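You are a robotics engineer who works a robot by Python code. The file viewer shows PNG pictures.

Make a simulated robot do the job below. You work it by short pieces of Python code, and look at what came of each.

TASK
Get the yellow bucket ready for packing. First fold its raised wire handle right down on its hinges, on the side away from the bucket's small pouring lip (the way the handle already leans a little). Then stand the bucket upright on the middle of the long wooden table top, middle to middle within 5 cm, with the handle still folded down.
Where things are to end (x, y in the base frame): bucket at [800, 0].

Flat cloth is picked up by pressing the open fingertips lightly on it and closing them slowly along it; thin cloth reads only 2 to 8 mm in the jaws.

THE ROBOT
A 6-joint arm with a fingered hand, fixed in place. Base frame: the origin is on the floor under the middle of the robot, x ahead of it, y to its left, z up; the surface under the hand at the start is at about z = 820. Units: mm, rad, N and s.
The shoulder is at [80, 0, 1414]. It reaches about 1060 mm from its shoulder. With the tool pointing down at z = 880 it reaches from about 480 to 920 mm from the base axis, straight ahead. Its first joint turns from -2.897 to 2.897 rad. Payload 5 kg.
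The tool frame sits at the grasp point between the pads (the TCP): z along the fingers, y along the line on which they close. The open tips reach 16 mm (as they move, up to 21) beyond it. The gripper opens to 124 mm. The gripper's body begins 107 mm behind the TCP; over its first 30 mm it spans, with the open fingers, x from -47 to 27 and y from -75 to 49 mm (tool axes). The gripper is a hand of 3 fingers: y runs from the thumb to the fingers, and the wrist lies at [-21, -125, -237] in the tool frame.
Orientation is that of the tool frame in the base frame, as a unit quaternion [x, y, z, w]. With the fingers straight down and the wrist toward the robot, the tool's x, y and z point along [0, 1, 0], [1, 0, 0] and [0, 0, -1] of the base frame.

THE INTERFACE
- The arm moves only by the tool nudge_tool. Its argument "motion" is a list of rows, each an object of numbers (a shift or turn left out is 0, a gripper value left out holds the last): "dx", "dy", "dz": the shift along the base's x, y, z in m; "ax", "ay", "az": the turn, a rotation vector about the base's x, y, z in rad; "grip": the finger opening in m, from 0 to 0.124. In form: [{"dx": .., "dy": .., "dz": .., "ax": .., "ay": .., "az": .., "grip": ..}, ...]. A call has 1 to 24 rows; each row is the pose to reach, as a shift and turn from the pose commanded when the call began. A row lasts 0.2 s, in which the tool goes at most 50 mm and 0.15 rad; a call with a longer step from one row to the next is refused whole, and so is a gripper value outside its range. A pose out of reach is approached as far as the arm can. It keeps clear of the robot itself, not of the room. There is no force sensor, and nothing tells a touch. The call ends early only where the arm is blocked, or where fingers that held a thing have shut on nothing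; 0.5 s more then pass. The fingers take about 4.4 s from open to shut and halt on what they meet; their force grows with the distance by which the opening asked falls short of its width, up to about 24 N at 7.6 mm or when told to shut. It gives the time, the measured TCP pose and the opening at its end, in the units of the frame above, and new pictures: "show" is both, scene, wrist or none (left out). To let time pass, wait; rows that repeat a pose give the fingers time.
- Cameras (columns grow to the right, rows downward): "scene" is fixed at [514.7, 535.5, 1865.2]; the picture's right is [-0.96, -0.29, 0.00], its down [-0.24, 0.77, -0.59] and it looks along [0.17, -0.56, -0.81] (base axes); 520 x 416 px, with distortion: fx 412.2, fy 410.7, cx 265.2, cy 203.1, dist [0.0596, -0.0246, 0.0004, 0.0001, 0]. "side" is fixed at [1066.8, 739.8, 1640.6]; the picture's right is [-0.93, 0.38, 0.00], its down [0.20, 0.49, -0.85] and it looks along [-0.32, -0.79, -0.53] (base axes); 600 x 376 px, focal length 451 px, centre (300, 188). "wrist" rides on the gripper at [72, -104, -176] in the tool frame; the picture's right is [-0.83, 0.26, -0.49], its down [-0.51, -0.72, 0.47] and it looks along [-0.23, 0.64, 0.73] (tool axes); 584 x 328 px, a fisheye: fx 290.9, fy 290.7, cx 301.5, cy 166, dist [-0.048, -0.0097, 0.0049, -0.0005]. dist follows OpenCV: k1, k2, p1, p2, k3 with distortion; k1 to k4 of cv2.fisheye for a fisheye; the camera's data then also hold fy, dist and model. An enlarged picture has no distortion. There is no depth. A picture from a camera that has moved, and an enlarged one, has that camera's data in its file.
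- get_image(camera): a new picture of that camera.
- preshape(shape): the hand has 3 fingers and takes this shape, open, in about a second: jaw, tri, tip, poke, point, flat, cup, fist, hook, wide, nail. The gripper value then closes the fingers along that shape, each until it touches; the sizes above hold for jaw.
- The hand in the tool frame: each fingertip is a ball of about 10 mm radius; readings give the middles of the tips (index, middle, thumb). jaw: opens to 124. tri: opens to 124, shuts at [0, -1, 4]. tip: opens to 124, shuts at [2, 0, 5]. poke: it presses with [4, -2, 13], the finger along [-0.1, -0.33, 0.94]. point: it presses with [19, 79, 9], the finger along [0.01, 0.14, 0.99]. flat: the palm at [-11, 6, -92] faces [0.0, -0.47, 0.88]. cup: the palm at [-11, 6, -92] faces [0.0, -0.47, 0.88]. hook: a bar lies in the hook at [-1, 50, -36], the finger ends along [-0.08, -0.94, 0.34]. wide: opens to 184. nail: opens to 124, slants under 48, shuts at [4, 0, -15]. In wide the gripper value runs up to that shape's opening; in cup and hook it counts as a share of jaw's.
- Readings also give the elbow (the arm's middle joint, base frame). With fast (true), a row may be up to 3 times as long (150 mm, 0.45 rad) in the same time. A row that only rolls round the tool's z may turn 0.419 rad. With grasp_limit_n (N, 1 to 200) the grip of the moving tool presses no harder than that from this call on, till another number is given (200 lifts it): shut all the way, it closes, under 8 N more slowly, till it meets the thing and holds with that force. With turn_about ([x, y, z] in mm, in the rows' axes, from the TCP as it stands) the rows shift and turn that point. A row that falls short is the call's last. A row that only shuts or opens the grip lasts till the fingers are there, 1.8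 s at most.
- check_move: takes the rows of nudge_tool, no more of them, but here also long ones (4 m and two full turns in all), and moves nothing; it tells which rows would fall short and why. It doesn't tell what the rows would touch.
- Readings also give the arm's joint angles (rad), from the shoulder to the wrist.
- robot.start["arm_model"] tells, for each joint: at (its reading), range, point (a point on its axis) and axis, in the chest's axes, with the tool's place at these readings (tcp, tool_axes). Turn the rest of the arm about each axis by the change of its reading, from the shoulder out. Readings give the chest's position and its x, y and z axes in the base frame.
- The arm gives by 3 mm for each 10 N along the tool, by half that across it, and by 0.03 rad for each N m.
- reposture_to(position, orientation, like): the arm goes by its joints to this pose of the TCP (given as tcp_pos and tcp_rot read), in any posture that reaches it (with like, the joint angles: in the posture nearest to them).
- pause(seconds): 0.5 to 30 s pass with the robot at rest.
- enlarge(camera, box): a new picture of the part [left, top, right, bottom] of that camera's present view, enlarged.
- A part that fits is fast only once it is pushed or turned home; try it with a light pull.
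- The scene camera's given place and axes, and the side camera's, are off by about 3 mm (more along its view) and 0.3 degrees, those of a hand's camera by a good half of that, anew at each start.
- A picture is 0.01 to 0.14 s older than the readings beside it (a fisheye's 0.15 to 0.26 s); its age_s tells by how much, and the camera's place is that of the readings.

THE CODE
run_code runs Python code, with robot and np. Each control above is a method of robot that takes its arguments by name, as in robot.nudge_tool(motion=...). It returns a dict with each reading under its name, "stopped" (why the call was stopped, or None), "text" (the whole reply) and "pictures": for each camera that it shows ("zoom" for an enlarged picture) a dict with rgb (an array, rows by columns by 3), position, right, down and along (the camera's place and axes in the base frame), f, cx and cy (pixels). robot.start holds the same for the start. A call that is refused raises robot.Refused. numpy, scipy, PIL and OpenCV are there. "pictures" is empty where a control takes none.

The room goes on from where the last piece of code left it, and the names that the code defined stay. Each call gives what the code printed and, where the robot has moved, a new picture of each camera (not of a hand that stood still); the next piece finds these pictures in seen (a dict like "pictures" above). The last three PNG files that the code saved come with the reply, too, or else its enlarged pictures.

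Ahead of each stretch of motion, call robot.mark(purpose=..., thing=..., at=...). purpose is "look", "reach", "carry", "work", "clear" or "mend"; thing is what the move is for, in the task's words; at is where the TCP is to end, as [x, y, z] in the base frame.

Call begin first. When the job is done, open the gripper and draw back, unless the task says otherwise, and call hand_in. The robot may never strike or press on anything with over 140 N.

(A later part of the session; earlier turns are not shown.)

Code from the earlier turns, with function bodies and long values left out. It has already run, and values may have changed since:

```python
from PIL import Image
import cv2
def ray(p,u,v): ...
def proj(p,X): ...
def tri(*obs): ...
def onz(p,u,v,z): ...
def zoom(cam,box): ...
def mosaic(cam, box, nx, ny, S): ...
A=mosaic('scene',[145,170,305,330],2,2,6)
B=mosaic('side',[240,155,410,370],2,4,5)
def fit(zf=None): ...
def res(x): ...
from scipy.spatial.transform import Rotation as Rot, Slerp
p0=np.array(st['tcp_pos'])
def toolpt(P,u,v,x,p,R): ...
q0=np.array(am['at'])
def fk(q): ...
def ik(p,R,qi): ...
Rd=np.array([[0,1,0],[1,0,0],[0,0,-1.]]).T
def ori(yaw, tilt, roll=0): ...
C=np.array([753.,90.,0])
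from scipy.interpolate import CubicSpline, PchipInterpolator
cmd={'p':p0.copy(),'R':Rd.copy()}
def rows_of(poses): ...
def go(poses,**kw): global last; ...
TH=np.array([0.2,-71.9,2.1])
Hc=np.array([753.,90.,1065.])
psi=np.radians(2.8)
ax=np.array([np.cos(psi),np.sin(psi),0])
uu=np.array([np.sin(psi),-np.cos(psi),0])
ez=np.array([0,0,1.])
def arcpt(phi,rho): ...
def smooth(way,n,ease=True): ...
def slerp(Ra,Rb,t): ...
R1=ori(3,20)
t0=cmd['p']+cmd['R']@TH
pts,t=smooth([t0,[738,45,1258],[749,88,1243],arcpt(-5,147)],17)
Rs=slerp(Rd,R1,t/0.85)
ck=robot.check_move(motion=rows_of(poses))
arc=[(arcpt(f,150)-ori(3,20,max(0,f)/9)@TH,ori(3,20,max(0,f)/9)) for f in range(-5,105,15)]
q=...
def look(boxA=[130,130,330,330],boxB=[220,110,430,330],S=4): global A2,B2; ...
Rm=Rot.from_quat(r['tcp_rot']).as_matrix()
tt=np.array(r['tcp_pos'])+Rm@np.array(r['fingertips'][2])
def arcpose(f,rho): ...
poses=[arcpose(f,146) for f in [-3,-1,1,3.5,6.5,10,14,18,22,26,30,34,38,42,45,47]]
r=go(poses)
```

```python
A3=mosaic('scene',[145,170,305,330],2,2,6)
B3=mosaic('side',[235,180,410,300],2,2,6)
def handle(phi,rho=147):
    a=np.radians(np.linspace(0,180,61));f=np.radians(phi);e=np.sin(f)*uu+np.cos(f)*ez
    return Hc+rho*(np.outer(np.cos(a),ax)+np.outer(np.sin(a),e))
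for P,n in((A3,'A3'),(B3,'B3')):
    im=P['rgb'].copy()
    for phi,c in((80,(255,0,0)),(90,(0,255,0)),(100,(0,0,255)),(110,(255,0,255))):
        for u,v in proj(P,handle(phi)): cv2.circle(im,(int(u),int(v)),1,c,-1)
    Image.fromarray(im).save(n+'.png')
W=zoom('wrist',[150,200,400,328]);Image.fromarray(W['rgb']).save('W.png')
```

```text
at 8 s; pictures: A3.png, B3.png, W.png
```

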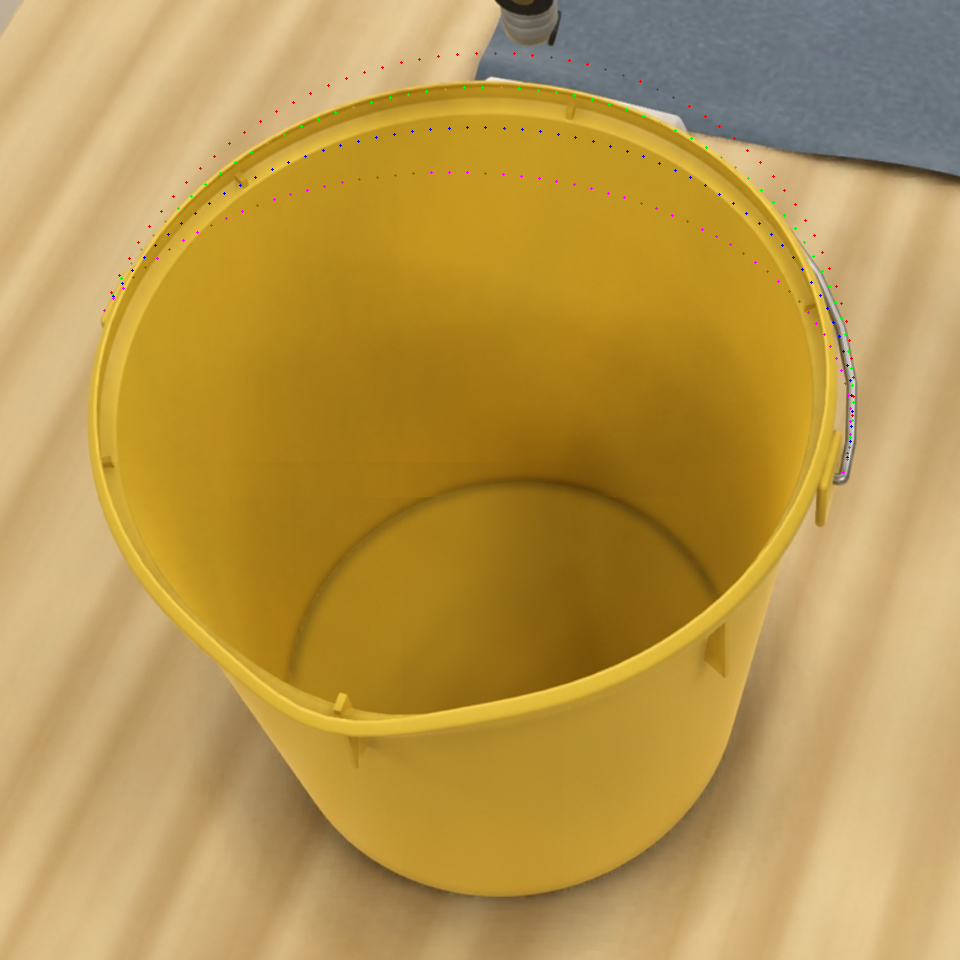

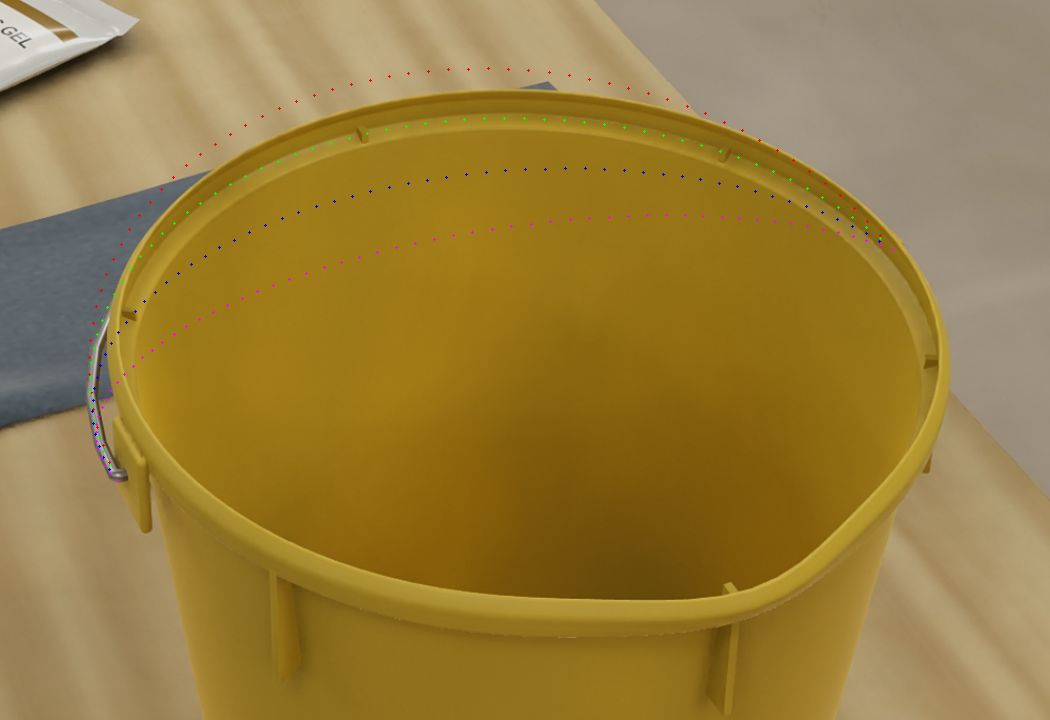

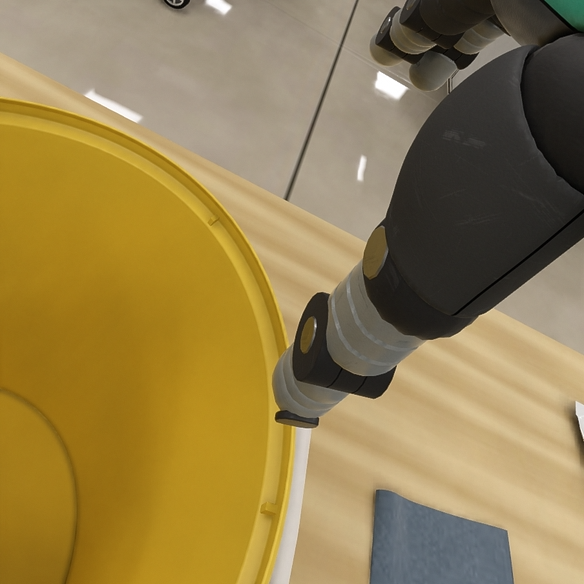

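```python
def pol(X): d=X[:2]-Hc[:2];return round(float(np.hypot(*d)),1),round(float(np.degrees(np.arctan2(d[1],d[0]))),1)
print('inner top edge',[pol(onz(A,u,v,1081)) for u,v in [(400,716),(480,705),(560,686),(640,655),(700,616),(760,552),(800,482)]])
print('step edge',[pol(onz(A,u,v,1069)) for u,v in [(117,430),(500,114),(700,172),(813,400),(200,232)]])
# wall radius from silhouettes
for P,pts in((B,[(113,560),(143,720),(177,880),(719,560),(672,720),(624,885)]),(A,[(230,682),(310,800),(775,575),(735,720)])):
    for u,v in pts:
        o,d=ray(P,u,v);s=np.linspace(600,1400,1601);X=o+s[:,None]*d
        g=np.hypot(X[:,0]-753,X[:,1]-90)-0.09*(X[:,2]-1020);i=g.argmin();print(X[i].round(),pol(X[i]),'r@1020',g[i].round(1))
ang=np.radians(135);er=np.array([np.cos(ang),np.sin(ang),0])
Rg=ori(-45,25);PIN=np.array([-2,-0.5,4.5])
def wp(rad,z): return C+rad*er+z*ez
pts,t=smooth([cmd['p']+cmd['R']@PIN,wp(75,1165),wp(126,1135),wp(134,1095),wp(130,1055),wp(126,1017)],22)
Rs=slerp(cmd['R'],Rg,t/0.72)
gr=np.maximum(50,124-np.arange(1,23)*5.6)
poses=[(p-R@PIN,R,g) for p,R,g in zip(pts,Rs,gr)]
for p,R,g in poses:
    th=p+R@[0,-g/2-10,3];ix=p+R@[9,g/2+10,5];print(p.round(),g.round(),'thumb',pol(th),th[2].round(),'index',pol(ix),ix[2].round())
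print(robot.check_move(motion=rows_of(poses))['text'])
```

```text
inner top edge [(140.9, 102.0), (137.1, 113.2), (135.8, 124.9), (136.3, 137.4), (136.3, 148.2), (135.3, 162.1), (134.8, 175.7)]
step edge [(130.2, 26.0), (130.0, -75.8), (133.7, -114.4), (131.8, -166.0), (129.8, -15.9)]
[ 876.   66. 1013.] (125.2, -11.2) r@1020 125.8
[867.  67. 920.] (116.2, -11.3) r@1020 125.3
[855.  69. 815.] (104.4, -11.5) r@1020 122.9
[ 656.  173. 1028.] (127.5, 139.6) r@1020 126.8
[664. 165. 935.] (116.7, 139.7) r@1020 124.4
[673. 157. 827.] (104.4, 140.0) r@1020 121.8
[828. 185. 955.] (120.4, 51.8) r@1020 126.3
[819. 172. 813.] (105.3, 51.4) r@1020 123.9
[632.  80. 965.] (121.7, -175.5) r@1020 126.7
[648.  81. 817.] (105.7, -175.2) r@1020 124.0
[ 824.  -13. 1191.] 118.0 thumb (104.4, -86.3) 1165.0 index (164.9, -33.9) 1211.0
[ 820.   -7. 1191.] 113.0 thumb (97.0, -86.9) 1165.0 index (156.9, -33.8) 1210.0
[ 813.    3. 1191.] 107.0 thumb (85.7, -89.0) 1166.0 index (145.3, -33.3) 1209.0
[ 804.   15. 1190.] 102.0 thumb (71.4, -93.5) 1166.0 index (130.7, -32.3) 1207.0
[ 794.   29. 1190.] 96.0 thumb (55.5, -102.3) 1166.0 index (113.5, -30.7) 1206.0
[ 782.   46. 1188.] 90.0 thumb (41.0, -120.3) 1166.0 index (94.2, -28.2) 1204.0
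[ 769.   63. 1186.] 85.0 thumb (34.3, -153.2) 1165.0 index (73.3, -24.0) 1201.0
[ 754.   81. 1184.] 79.0 thumb (41.8, 173.0) 1163.0 index (51.8, -16.1) 1198.0
[ 739.  100. 1181.] 74.0 thumb (58.8, 154.1) 1160.0 index (31.6, 3.0) 1194.0
[ 724.  118. 1177.] 68.0 thumb (79.3, 144.7) 1157.0 index (22.0, 54.3) 1189.0
[ 708.  137. 1172.] 62.0 thumb (100.7, 139.6) 1153.0 index (34.6, 100.4) 1184.0
[ 691.  155. 1166.] 57.0 thumb (122.9, 136.8) 1147.0 index (57.1, 117.3) 1177.0
[ 673.  173. 1153.] 51.0 thumb (145.9, 135.4) 1135.0 index (82.7, 125.0) 1163.0
[ 663.  182. 1136.] 50.0 thumb (159.2, 134.6) 1119.0 index (95.8, 127.9) 1146.0
[ 659.  186. 1113.] 50.0 thumb (164.8, 134.3) 1096.0 index (101.1, 128.8) 1123.0
[ 659.  187. 1091.] 50.0 thumb (165.6, 134.3) 1073.0 index (101.9, 128.8) 1101.0
[ 660.  185. 1071.] 50.0 thumb (163.4, 134.3) 1054.0 index (99.7, 128.7) 1082.0
[ 662.  184. 1054.] 50.0 thumb (161.4, 134.3) 1037.0 index (97.7, 128.5) 1065.0
[ 663.  183. 1041.] 50.0 thumb (160.0, 134.3) 1023.0 index (96.3, 128.4) 1051.0
[ 664.  182. 1030.] 50.0 thumb (158.9, 134.3) 1013.0 index (95.2, 128.4) 1040.0
[ 664.  182. 1024.] 50.0 thumb (158.2, 134.3) 1006.0 index (94.5, 128.3) 1034.0
[ 664.  182. 1021.] 50.0 thumb (157.9, 134.3) 1004.0 index (94.3, 128.3) 1032.0
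every row is in reach
fingertips at the last pose, as now bent (base frame): [[719.0, 141.0, 1049.0], [703.0, 123.0, 1048.0], [621.0, 227.0, 990.0]]
at 8 s; pictures: scene, wrist, side
```

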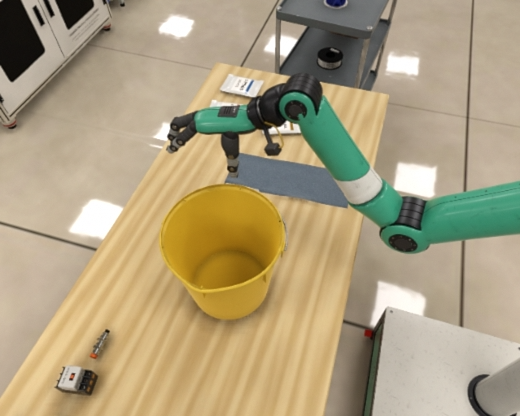

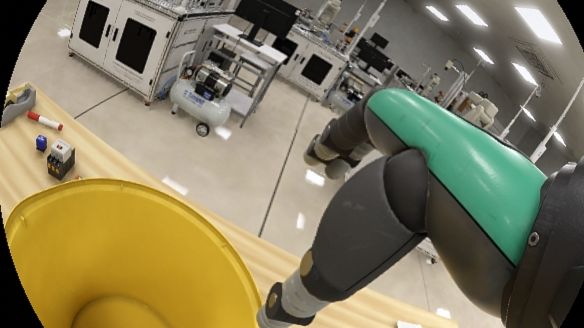

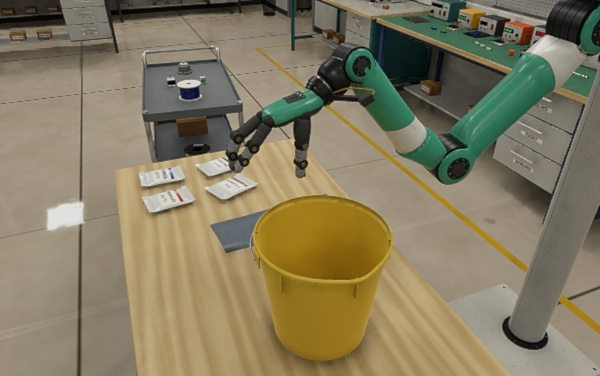

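```python
pts,t=smooth([cmd['p']+cmd['R']@PIN,wp(75,1165),wp(125,1135),wp(133,1095),wp(129,1055),wp(125,1017)],22)
Rs=slerp(cmd['R'],Rg,t/0.72)
poses=[(p-R@PIN,R,g) for p,R,g in zip(pts,Rs,gr)]
robot.mark(purpose='reach',thing="yellow bucket",at=[float(v) for v in poses[-1][0]])
r=go(poses)
look([140,170,360,390],[240,150,450,370])
```

```text
t: 12.3
tcp_pos: [666.4, 180.3, 1023.5]
tcp_rot: [0.902, 0.374, 0.082, 0.2]
gripper_width: 48.2
shape: jaw
fingertips: [[7.9, 34.0, 5.5], [-14.6, 35.3, 4.8], [-0.9, -35.7, 4.1]]
joint angles: [-0.646, 0.368, 0.0, 1.71, -1.079, -1.693, 1.059]
elbow: [231.9, 113.1, 1041.9]
joints allow a turn about the tool's z of: [0.524, -2.443]
chest position: [1.1, 0.4, 1414.1]
chest axes: [[1.0, 0.0, 0.0], [0.0, 1.0, -0.0001], [0.0, 0.0001, 1.0]]
err [ 1.398 -0.527  2.21 ] [-0.001  0.002  0.   ]
tips [array([ 695.4,  162.5, 1032.9]), array([ 680.2,  145.9, 1034.1]), array([ 644.1,  201.3, 1004.7])]
at 12 s; pictures: scene, wrist, side, A2.png, B2.png
```

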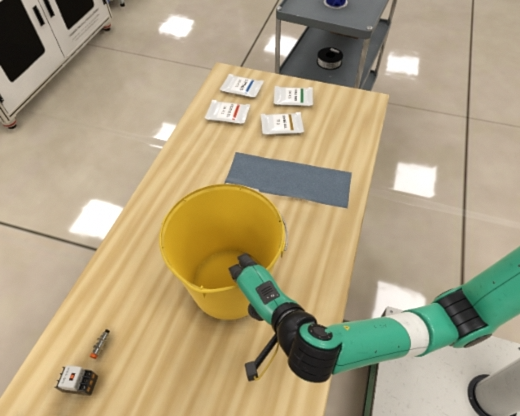

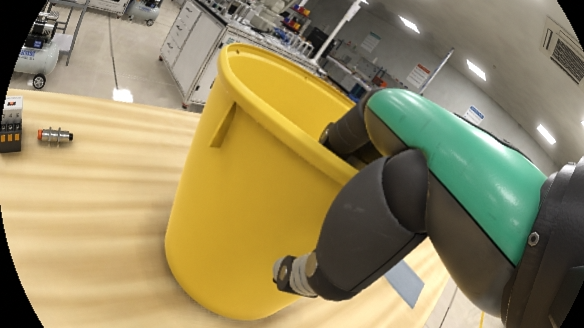

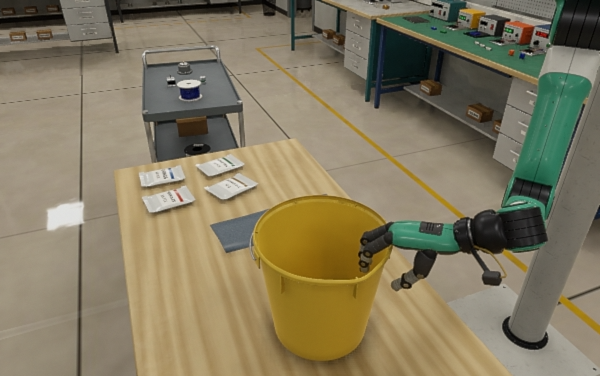

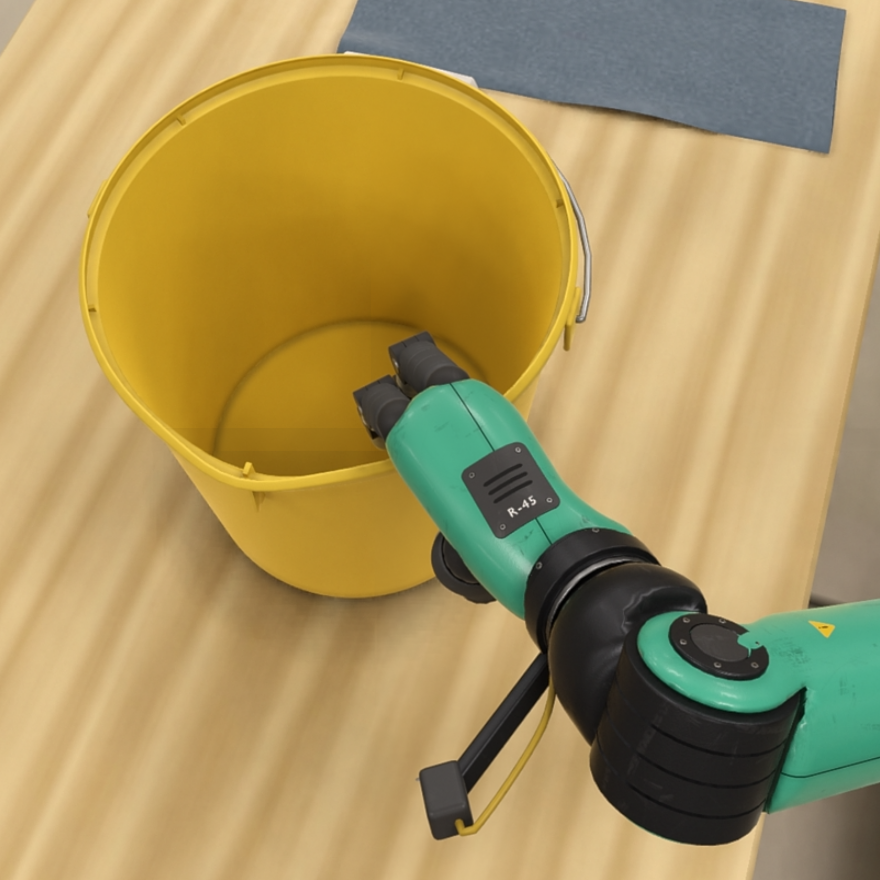

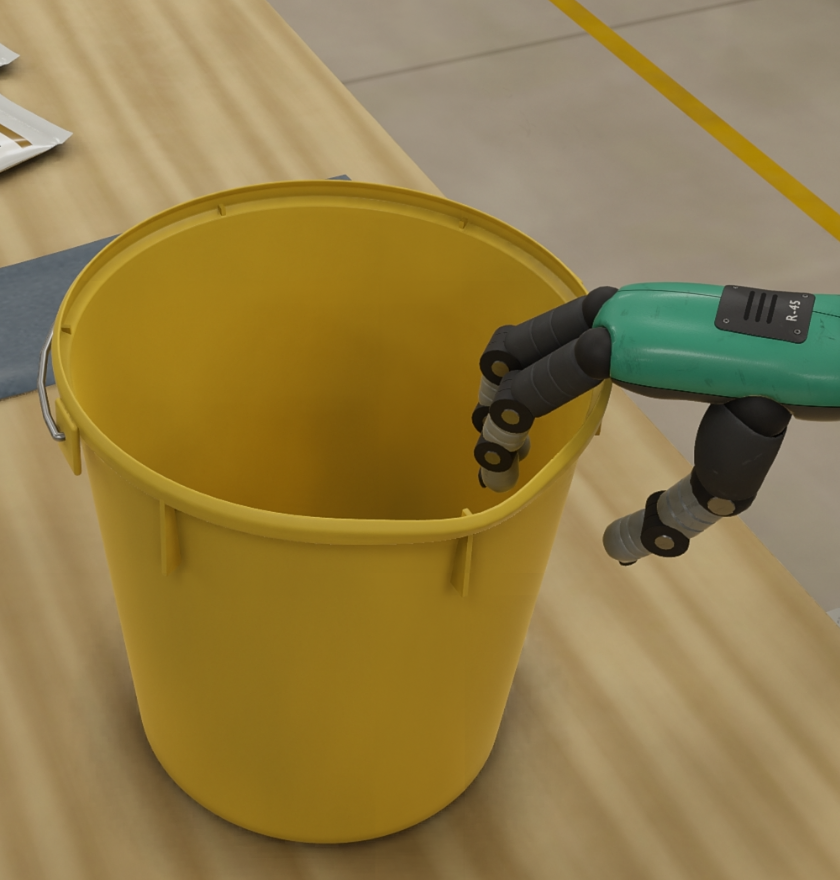

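```python
robot.mark(purpose='reach',thing="yellow bucket",at=[float(v) for v in cmd['p']])
r=go([(cmd['p'],cmd['R'],0)])
look([140,170,360,390],[240,150,450,370])
W=zoom('wrist',[250,80,450,310]);Image.fromarray(W['rgb']).save('W.png')
```

```text
t: 14.7
tcp_pos: [666.7, 180.1, 1023.4]
tcp_rot: [0.901, 0.373, 0.083, 0.203]
gripper_width: 3.1
shape: jaw
fingertips: [[8.3, 8.6, 4.9], [-14.3, 9.5, 4.3], [0.7, -11.2, 3.2]]
joint angles: [-0.648, 0.367, 0.0, 1.709, -1.082, -1.689, 1.061]
elbow: [226.4, 111.3, 1039.5]
joints allow a turn about the tool's z of: [0.524, -2.443]
chest position: [1.1, 0.3, 1414.1]
chest axes: [[1.0, 0.0, -0.0001], [0.0, 1.0, 0.0], [0.0001, 0.0, 1.0]]
err [ 1.698 -0.727  2.11 ] [-0.006 -0.003 -0.001]
tips [array([ 679.5,  179. , 1022.6]), array([ 663.9,  162.6, 1023.6]), array([ 661. ,  186.8, 1015.7])]
at 15 s; pictures: scene, wrist, side, A2.png, B2.png, W.png
```

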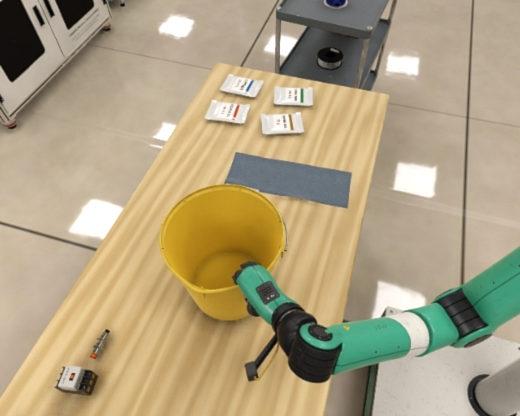

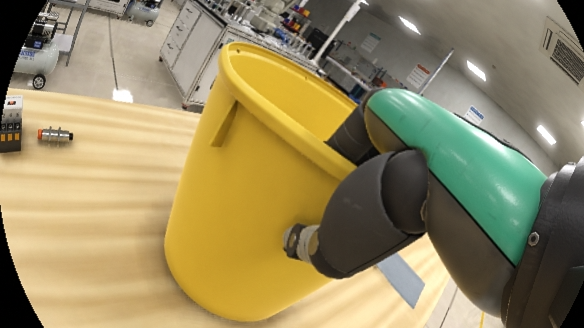

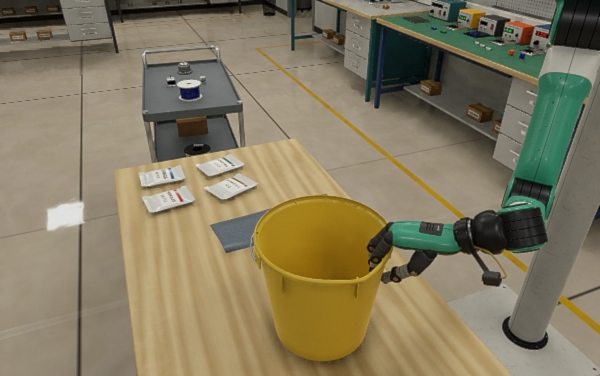

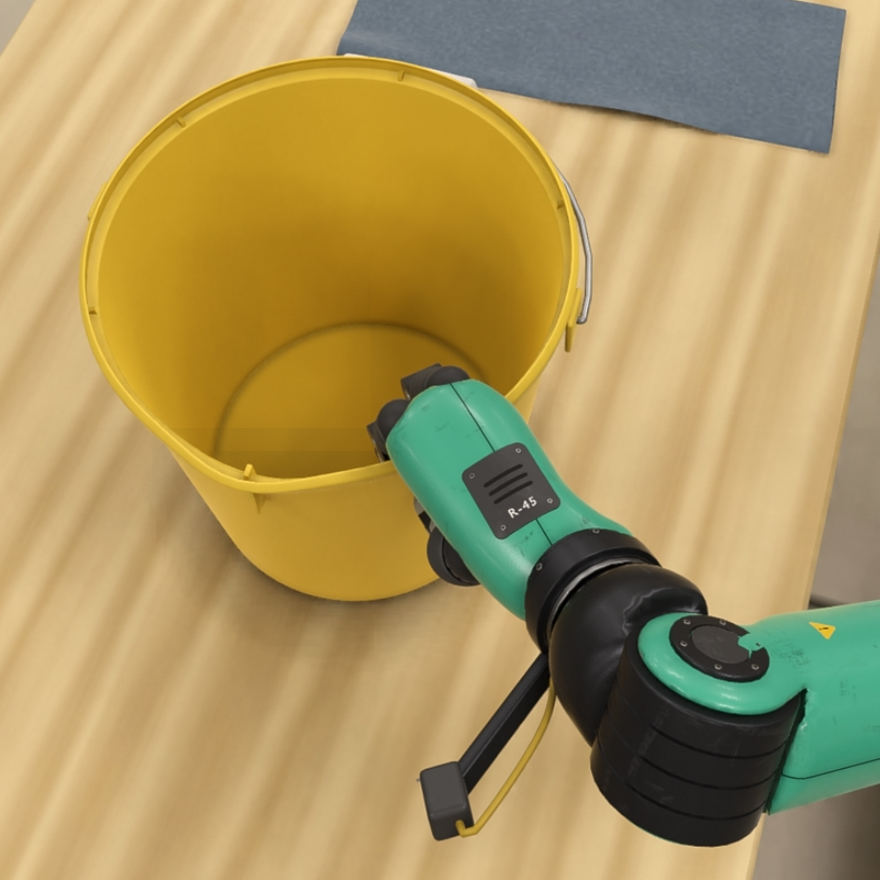

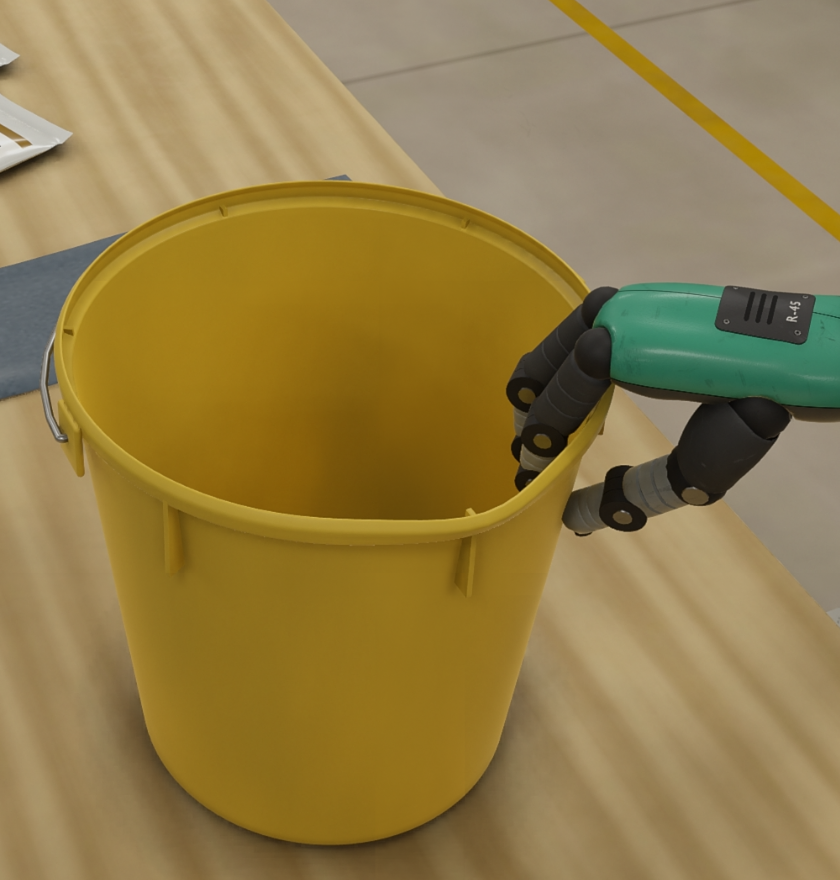

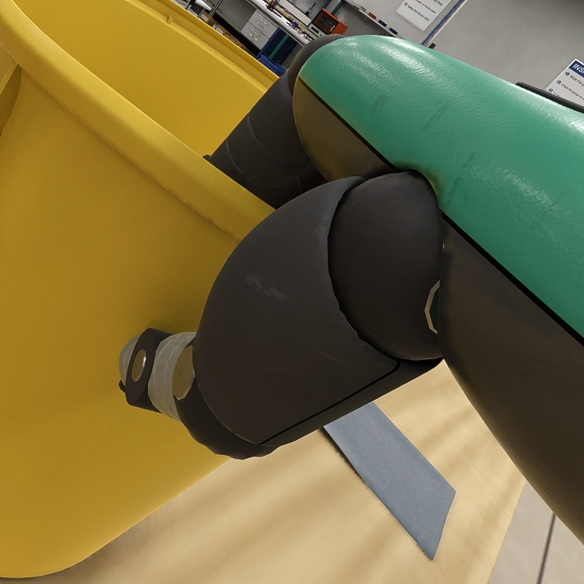

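```python
pg=cmd['p'].copy()
poses=[(pg+ez*h,ori(-45,25+4*h/40)) for h in (2,6,12,19,26,32,37,40)]
robot.mark(purpose='carry',thing="yellow bucket",at=[float(v) for v in poses[-1][0]])
r=go(poses)
look([140,150,360,370],[240,150,450,370])
```

```text
t: 16.8
tcp_pos: [667.3, 181.8, 1060.7]
tcp_rot: [0.895, 0.37, 0.095, 0.23]
gripper_width: 2.9
shape: jaw
fingertips: [[9.0, 8.0, 4.1], [-14.9, 9.1, 5.3], [0.1, -11.1, 2.4]]
joint angles: [-0.665, 0.391, 0.0, 1.749, -1.152, -1.702, 1.005]
elbow: [232.5, 119.1, 1046.4]
joints allow a turn about the tool's z of: [0.524, -2.443]
chest position: [1.2, 0.4, 1414.1]
chest axes: [[1.0, 0.0, -0.0002], [0.0, 1.0, -0.0001], [0.0002, 0.0001, 1.0]]
err [ 2.298  0.973 -0.59 ] [ 0.002  0.002 -0.001]
tips [array([ 680. ,  181.8, 1061. ]), array([ 664.2,  163.8, 1060.4]), array([ 661.3,  187.9, 1053.2])]
at 17 s; pictures: scene, wrist, side, A2.png, B2.png
```

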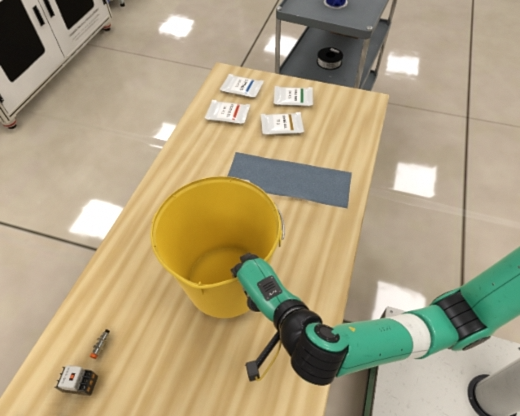

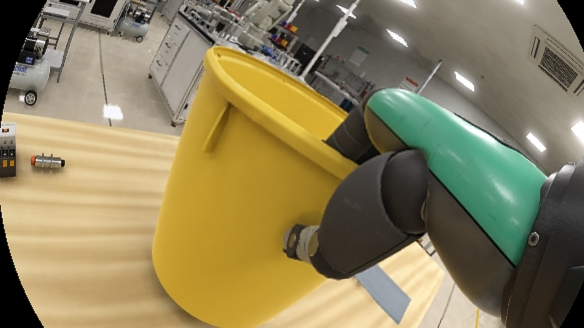

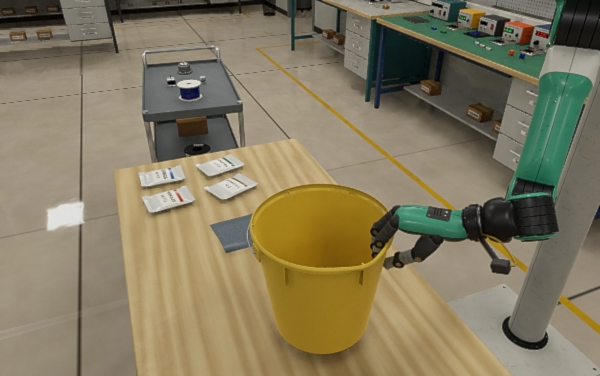

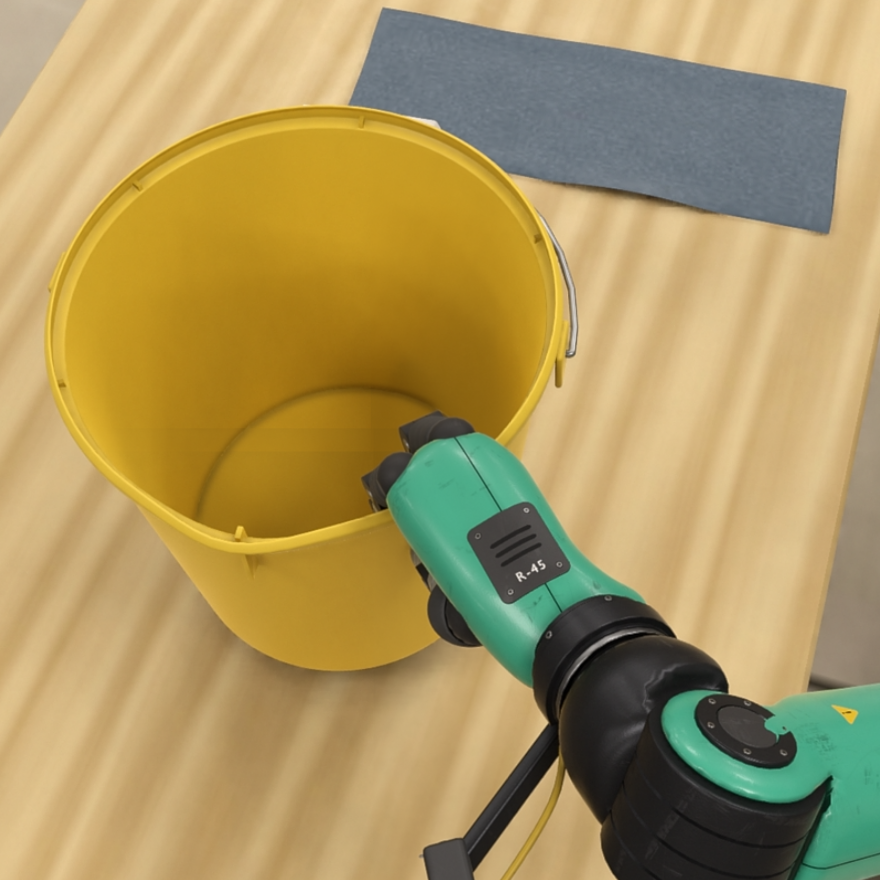

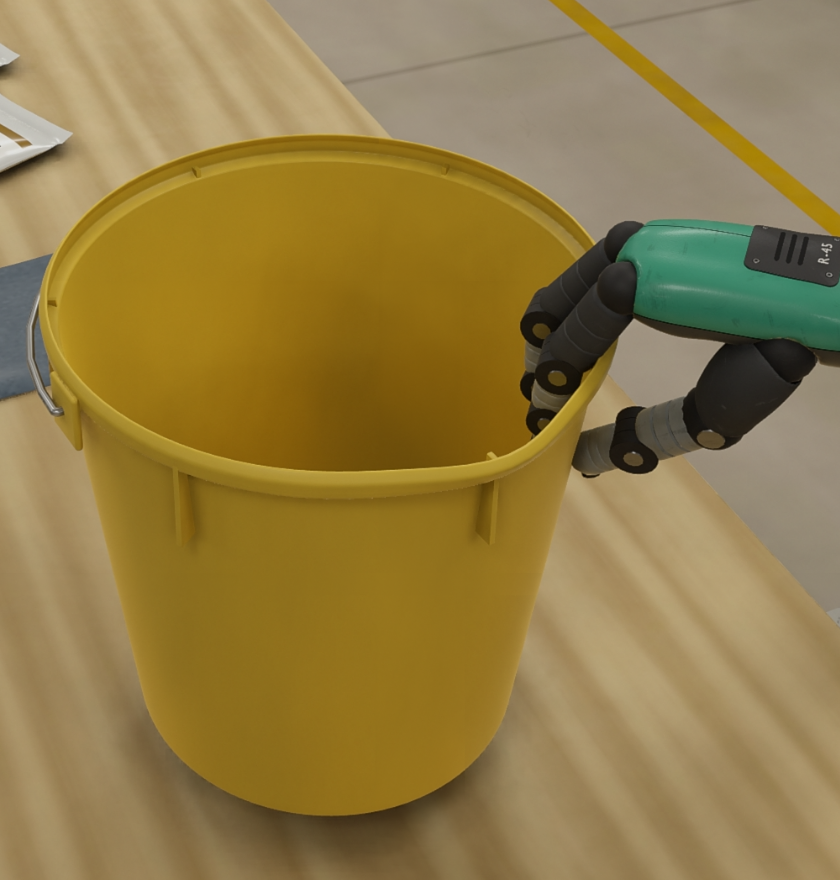

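```python
F0=np.array([tri((A,342,696),(B,584,613))[0],tri((A,358,767),(B,582,719))[0],tri((A,240,180),(B,79,386))[0],tri((A,573,110),(B,278,237))[0],tri((A,810,308),(B,580,254))[0]])
F1=np.array([tri((A2,240,528),(B2,491,454))[0],tri((A2,253,577),(B2,493,543))[0],tri((A2,137,187),(B2,52,302))[0],tri((A2,362,121),(B2,196,172))[0],tri((A2,539,239),(B2,445,170))[0]])
def rigid(F0,F1):
    Rr,e=Rot.align_vectors(F1-F1.mean(0),F0-F0.mean(0));Rr=Rr.as_matrix();return Rr,F1.mean(0)-Rr@F0.mean(0),e
Rb,tb,e=rigid(F0,F1)
print(F1-F0,e,np.degrees(Rot.from_matrix(Rb).as_rotvec()))
bc=Rb@[753,90,820]+tb;print('base centre',bc,'axis',Rb@ez,'rim centre',Rb@[753,90,1082]+tb)
```

```text
[[-4.279  8.355 38.614]
 [-5.519  8.652 39.355]
 [10.99  22.072 35.894]
 [19.584 10.589 36.354]
 [13.81  -1.74  37.727]] 2.4382596824413496 [0.537 0.461 5.259]
base centre [757.855 101.824 857.604] axis [ 0.008 -0.009  1.   ] rim centre [ 760.071   99.467 1119.584]
at 17 s; pictures: none, as the robot has not moved
```

```python
d=np.array([800-759,0-101,0.]);ps=cmd['p'].copy();n=16
ss=lambda x:(lambda y:y*y*(3-2*y))(np.clip(x,0,1))
poses=[(ps+d*ss(i/10)-ez*39.5*ss((i-6)/10),cmd['R']) for i in range(1,n+1)]
robot.mark(purpose='carry',thing="yellow bucket",at=[float(v) for v in poses[-1][0]])
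r=go(poses)
look([130,130,350,350],[200,120,410,340])
```

```text
t: 20.2
tcp_pos: [707.8, 80.1, 1022.5]
tcp_rot: [0.895, 0.369, 0.095, 0.23]
gripper_width: 2.9
shape: jaw
fingertips: [[6.8, 8.0, 4.4], [-15.6, 8.3, 5.2], [0.1, -11.1, 2.4]]
joint angles: [-0.457, 0.309, 0.0, 1.758, -1.049, -1.506, 0.99]
elbow: [227.1, 71.8, 1032.3]
joints allow a turn about the tool's z of: [0.873, -2.618]
chest position: [1.1, 0.3, 1414.1]
chest axes: [[1.0, 0.0, -0.0001], [0.0, 1.0, 0.0], [0.0001, 0.0, 1.0]]
err [1.798 0.273 0.71 ] [ 0.002  0.002 -0.003]
tips [array([ 719.1,   78.4, 1022.5]), array([ 703.6,   62.2, 1021.9]), array([ 701.8,   86.2, 1015. ])]
at 20 s; pictures: scene, wrist, side, A2.png, B2.png
```

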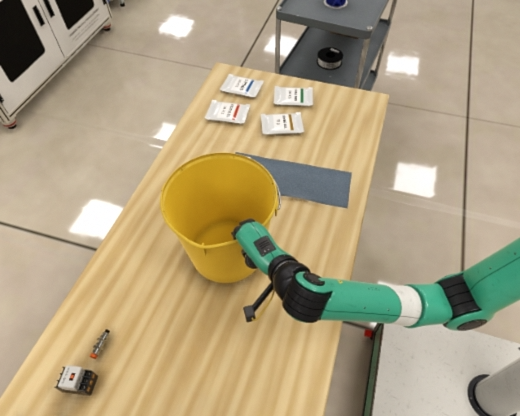

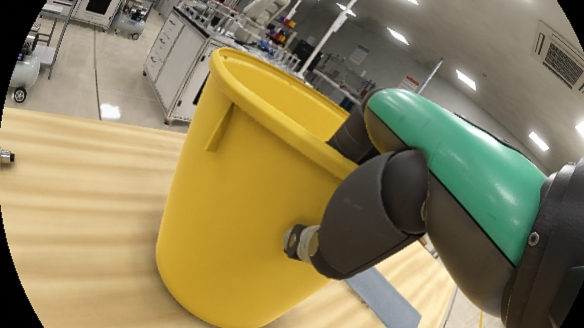

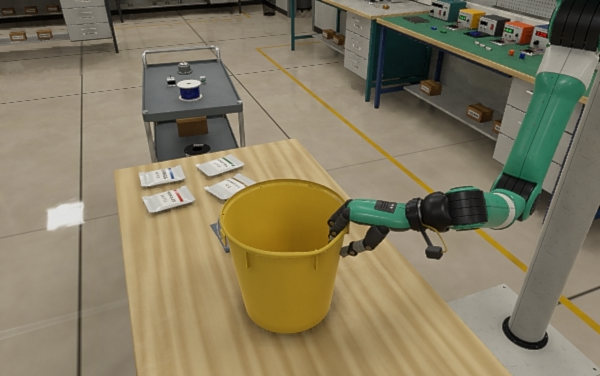

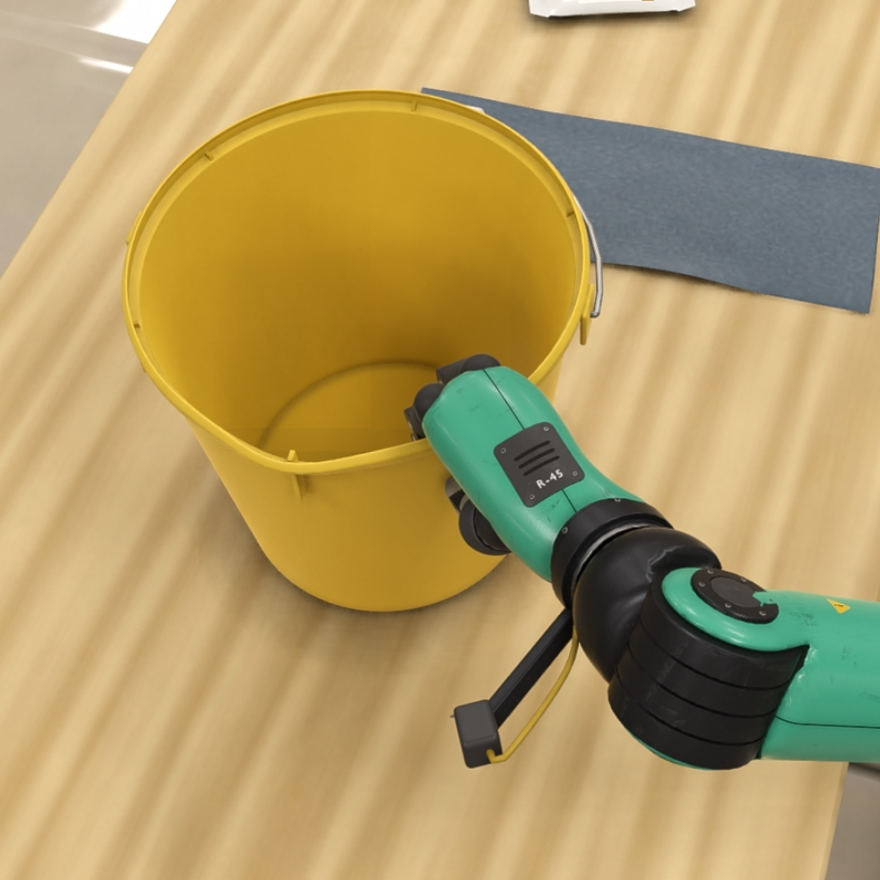

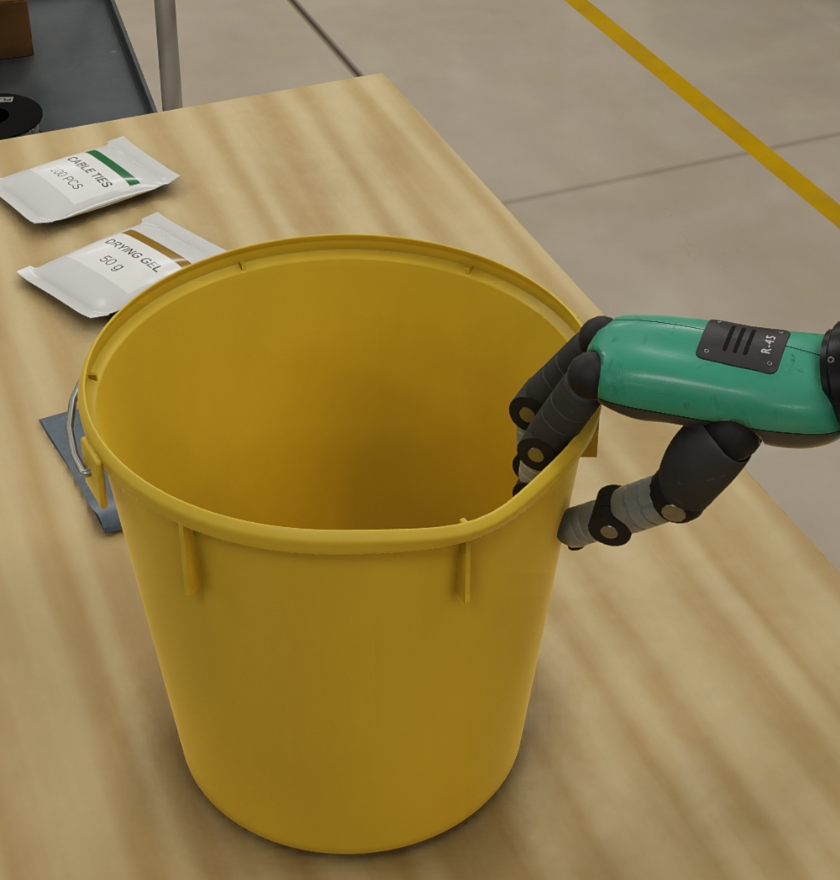

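```python
F1=np.array([tri((A2,292,452),(B2,464,520))[0],tri((A2,301,499),(B2,467,601))[0],tri((A2,208,156),(B2,92,377))[0],tri((A2,415,104),(B2,241,265))[0],tri((A2,571,213),(B2,470,270))[0]])
Rb,tb,e=rigid(F0,F1)
print(F1-F0,e,np.degrees(Rot.from_matrix(Rb).as_rotvec()))
bc=Rb@[753,90,820]+tb;print('base centre',bc,'axis',Rb@ez,'rim centre',Rb@[753,90,1082]+tb)
ps=cmd['p'].copy()
pts,t=smooth([ps,ps+er*2+ez*50,ps+er*6+ez*100,ps+er*30+ez*165,ps+er*65+ez*200],11)
out=[(p,cmd['R'],50 if p[2]<ps[2]+60 else 80) for p in pts]
print(robot.check_move(motion=rows_of(out))['text'])
```

```text
[[  37.033  -96.295    0.5  ]
 [  37.495  -97.122    1.484]
 [  46.926  -88.295   -0.37 ]
 [  52.361  -97.101   -0.865]
 [  47.998 -103.552   -0.454]] 2.548121266222204 [ 0.379 -0.073  3.244]
base centre [797.625  -4.824 820.065] axis [-0.001 -0.007  1.   ] rim centre [ 797.341   -6.566 1082.059]
every row is in reach
fingertips at the last pose, as now bent (base frame): [[673.0, 124.0, 1223.0], [658.0, 109.0, 1222.0], [656.0, 132.0, 1215.0]]
at 20 s; pictures: scene, wrist, side
```

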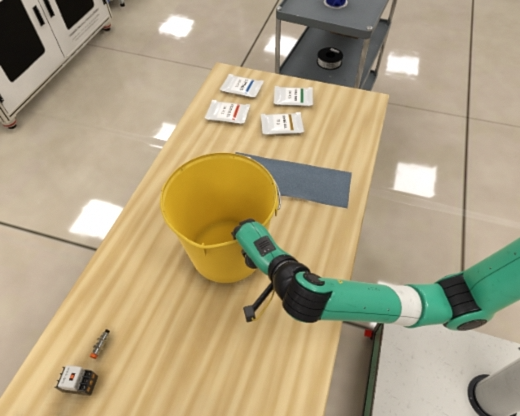

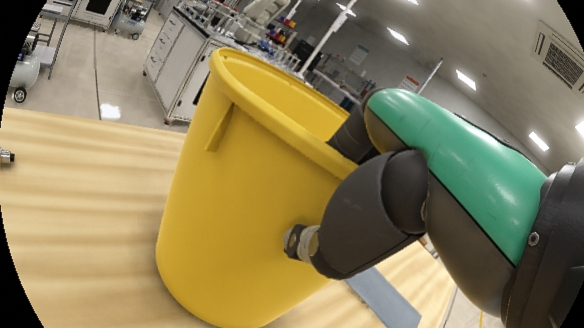

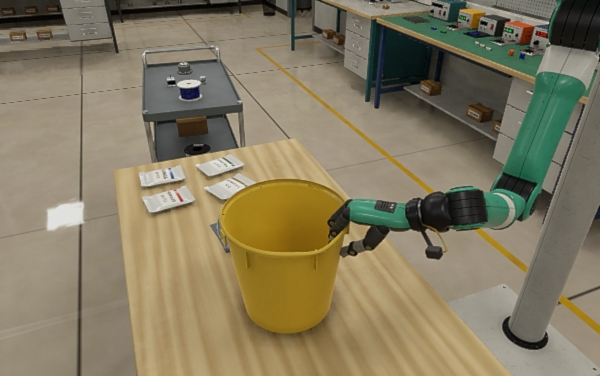

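```python
pts,t=smooth([ps,ps+er*5+ez*50,ps+er*11+ez*100,ps+er*32+ez*165,ps+er*65+ez*200],11)
out=[(ps,cmd['R'],46)]+[(p,cmd['R'],46+5.5*(i+1)) for i,p in enumerate(pts)]
robot.mark(purpose='clear',thing="yellow bucket",at=[float(v) for v in out[-1][0]])
r=go(out)
look([130,130,350,350],[200,120,410,340])
```

```text
t: 24.3
tcp_pos: [662.1, 126.5, 1221.9]
tcp_rot: [0.895, 0.37, 0.097, 0.232]
gripper_width: 107.2
shape: jaw
fingertips: [[9.3, 63.5, 4.6], [-16.1, 61.6, 5.2], [0.0, -63.8, 4.2]]
joint angles: [-0.585, 0.564, 0.0, 1.998, -1.175, -1.813, 0.588]
elbow: [290.1, 139.6, 1081.6]
joints allow a turn about the tool's z of: [0.524, -1.571]
chest position: [1.1, 0.3, 1414.1]
chest axes: [[1.0, 0.0, 0.0], [0.0, 1.0, 0.0], [0.0, 0.0, 1.0]]
err [2.06  0.711 0.11 ] [ 0.    -0.003 -0.001]
tips [array([ 709.4,   92.2, 1248.8]), array([ 690.5,   75.2, 1247.3]), array([ 624.2,  164.6, 1187.2])]
at 24 s; pictures: scene, wrist, side, A2.png, B2.png
```

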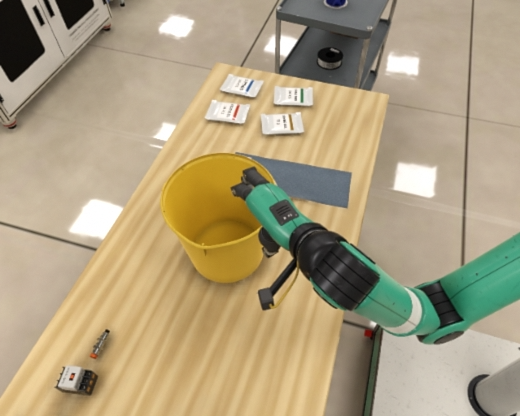

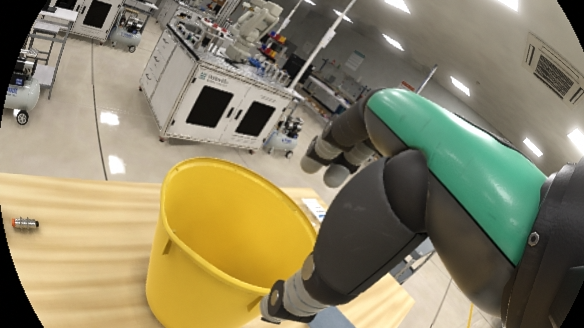

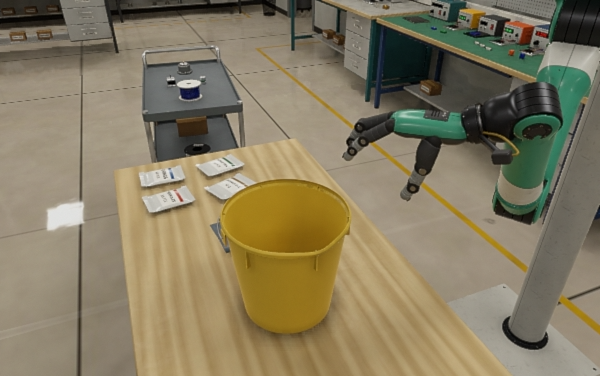

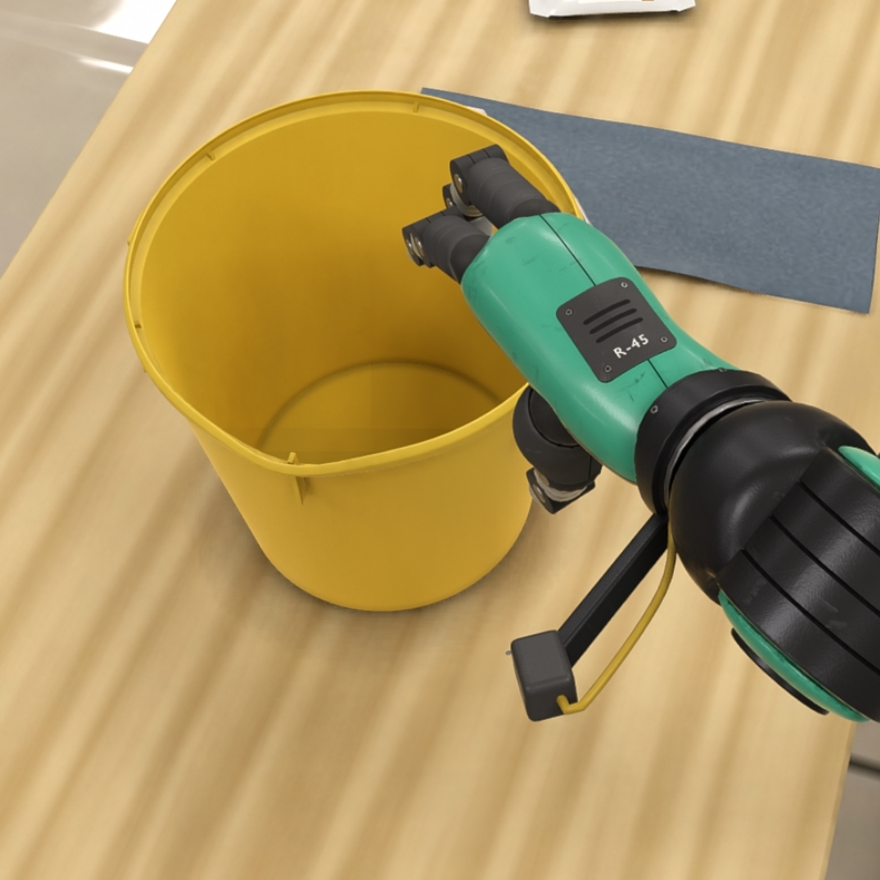

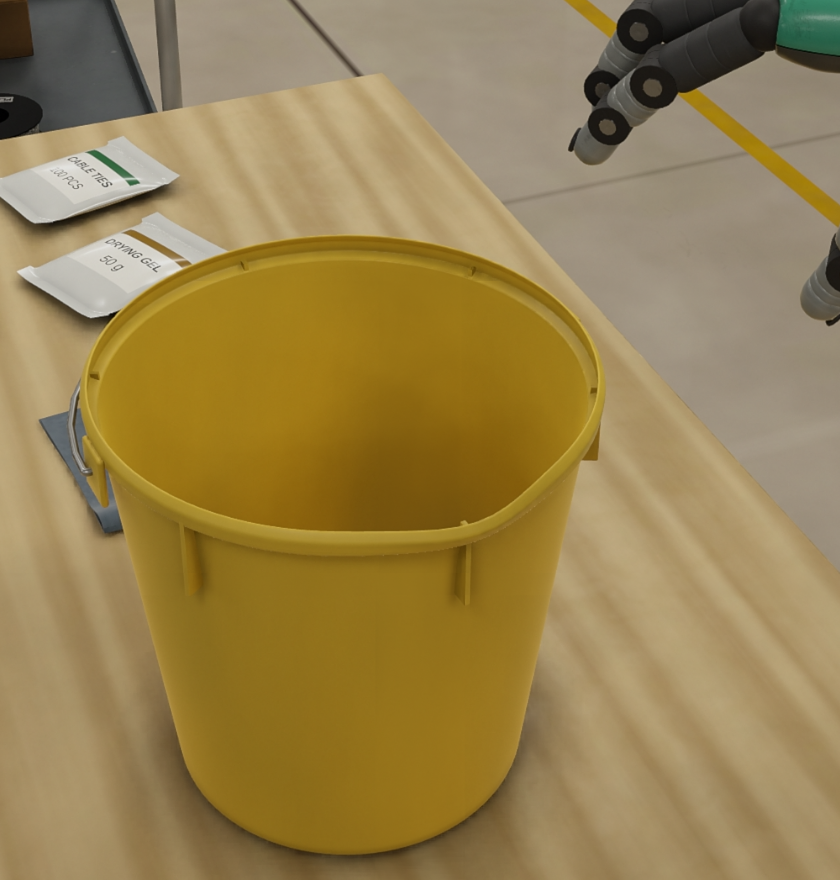

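Request:
hand_in()

```text
Handed in.
```

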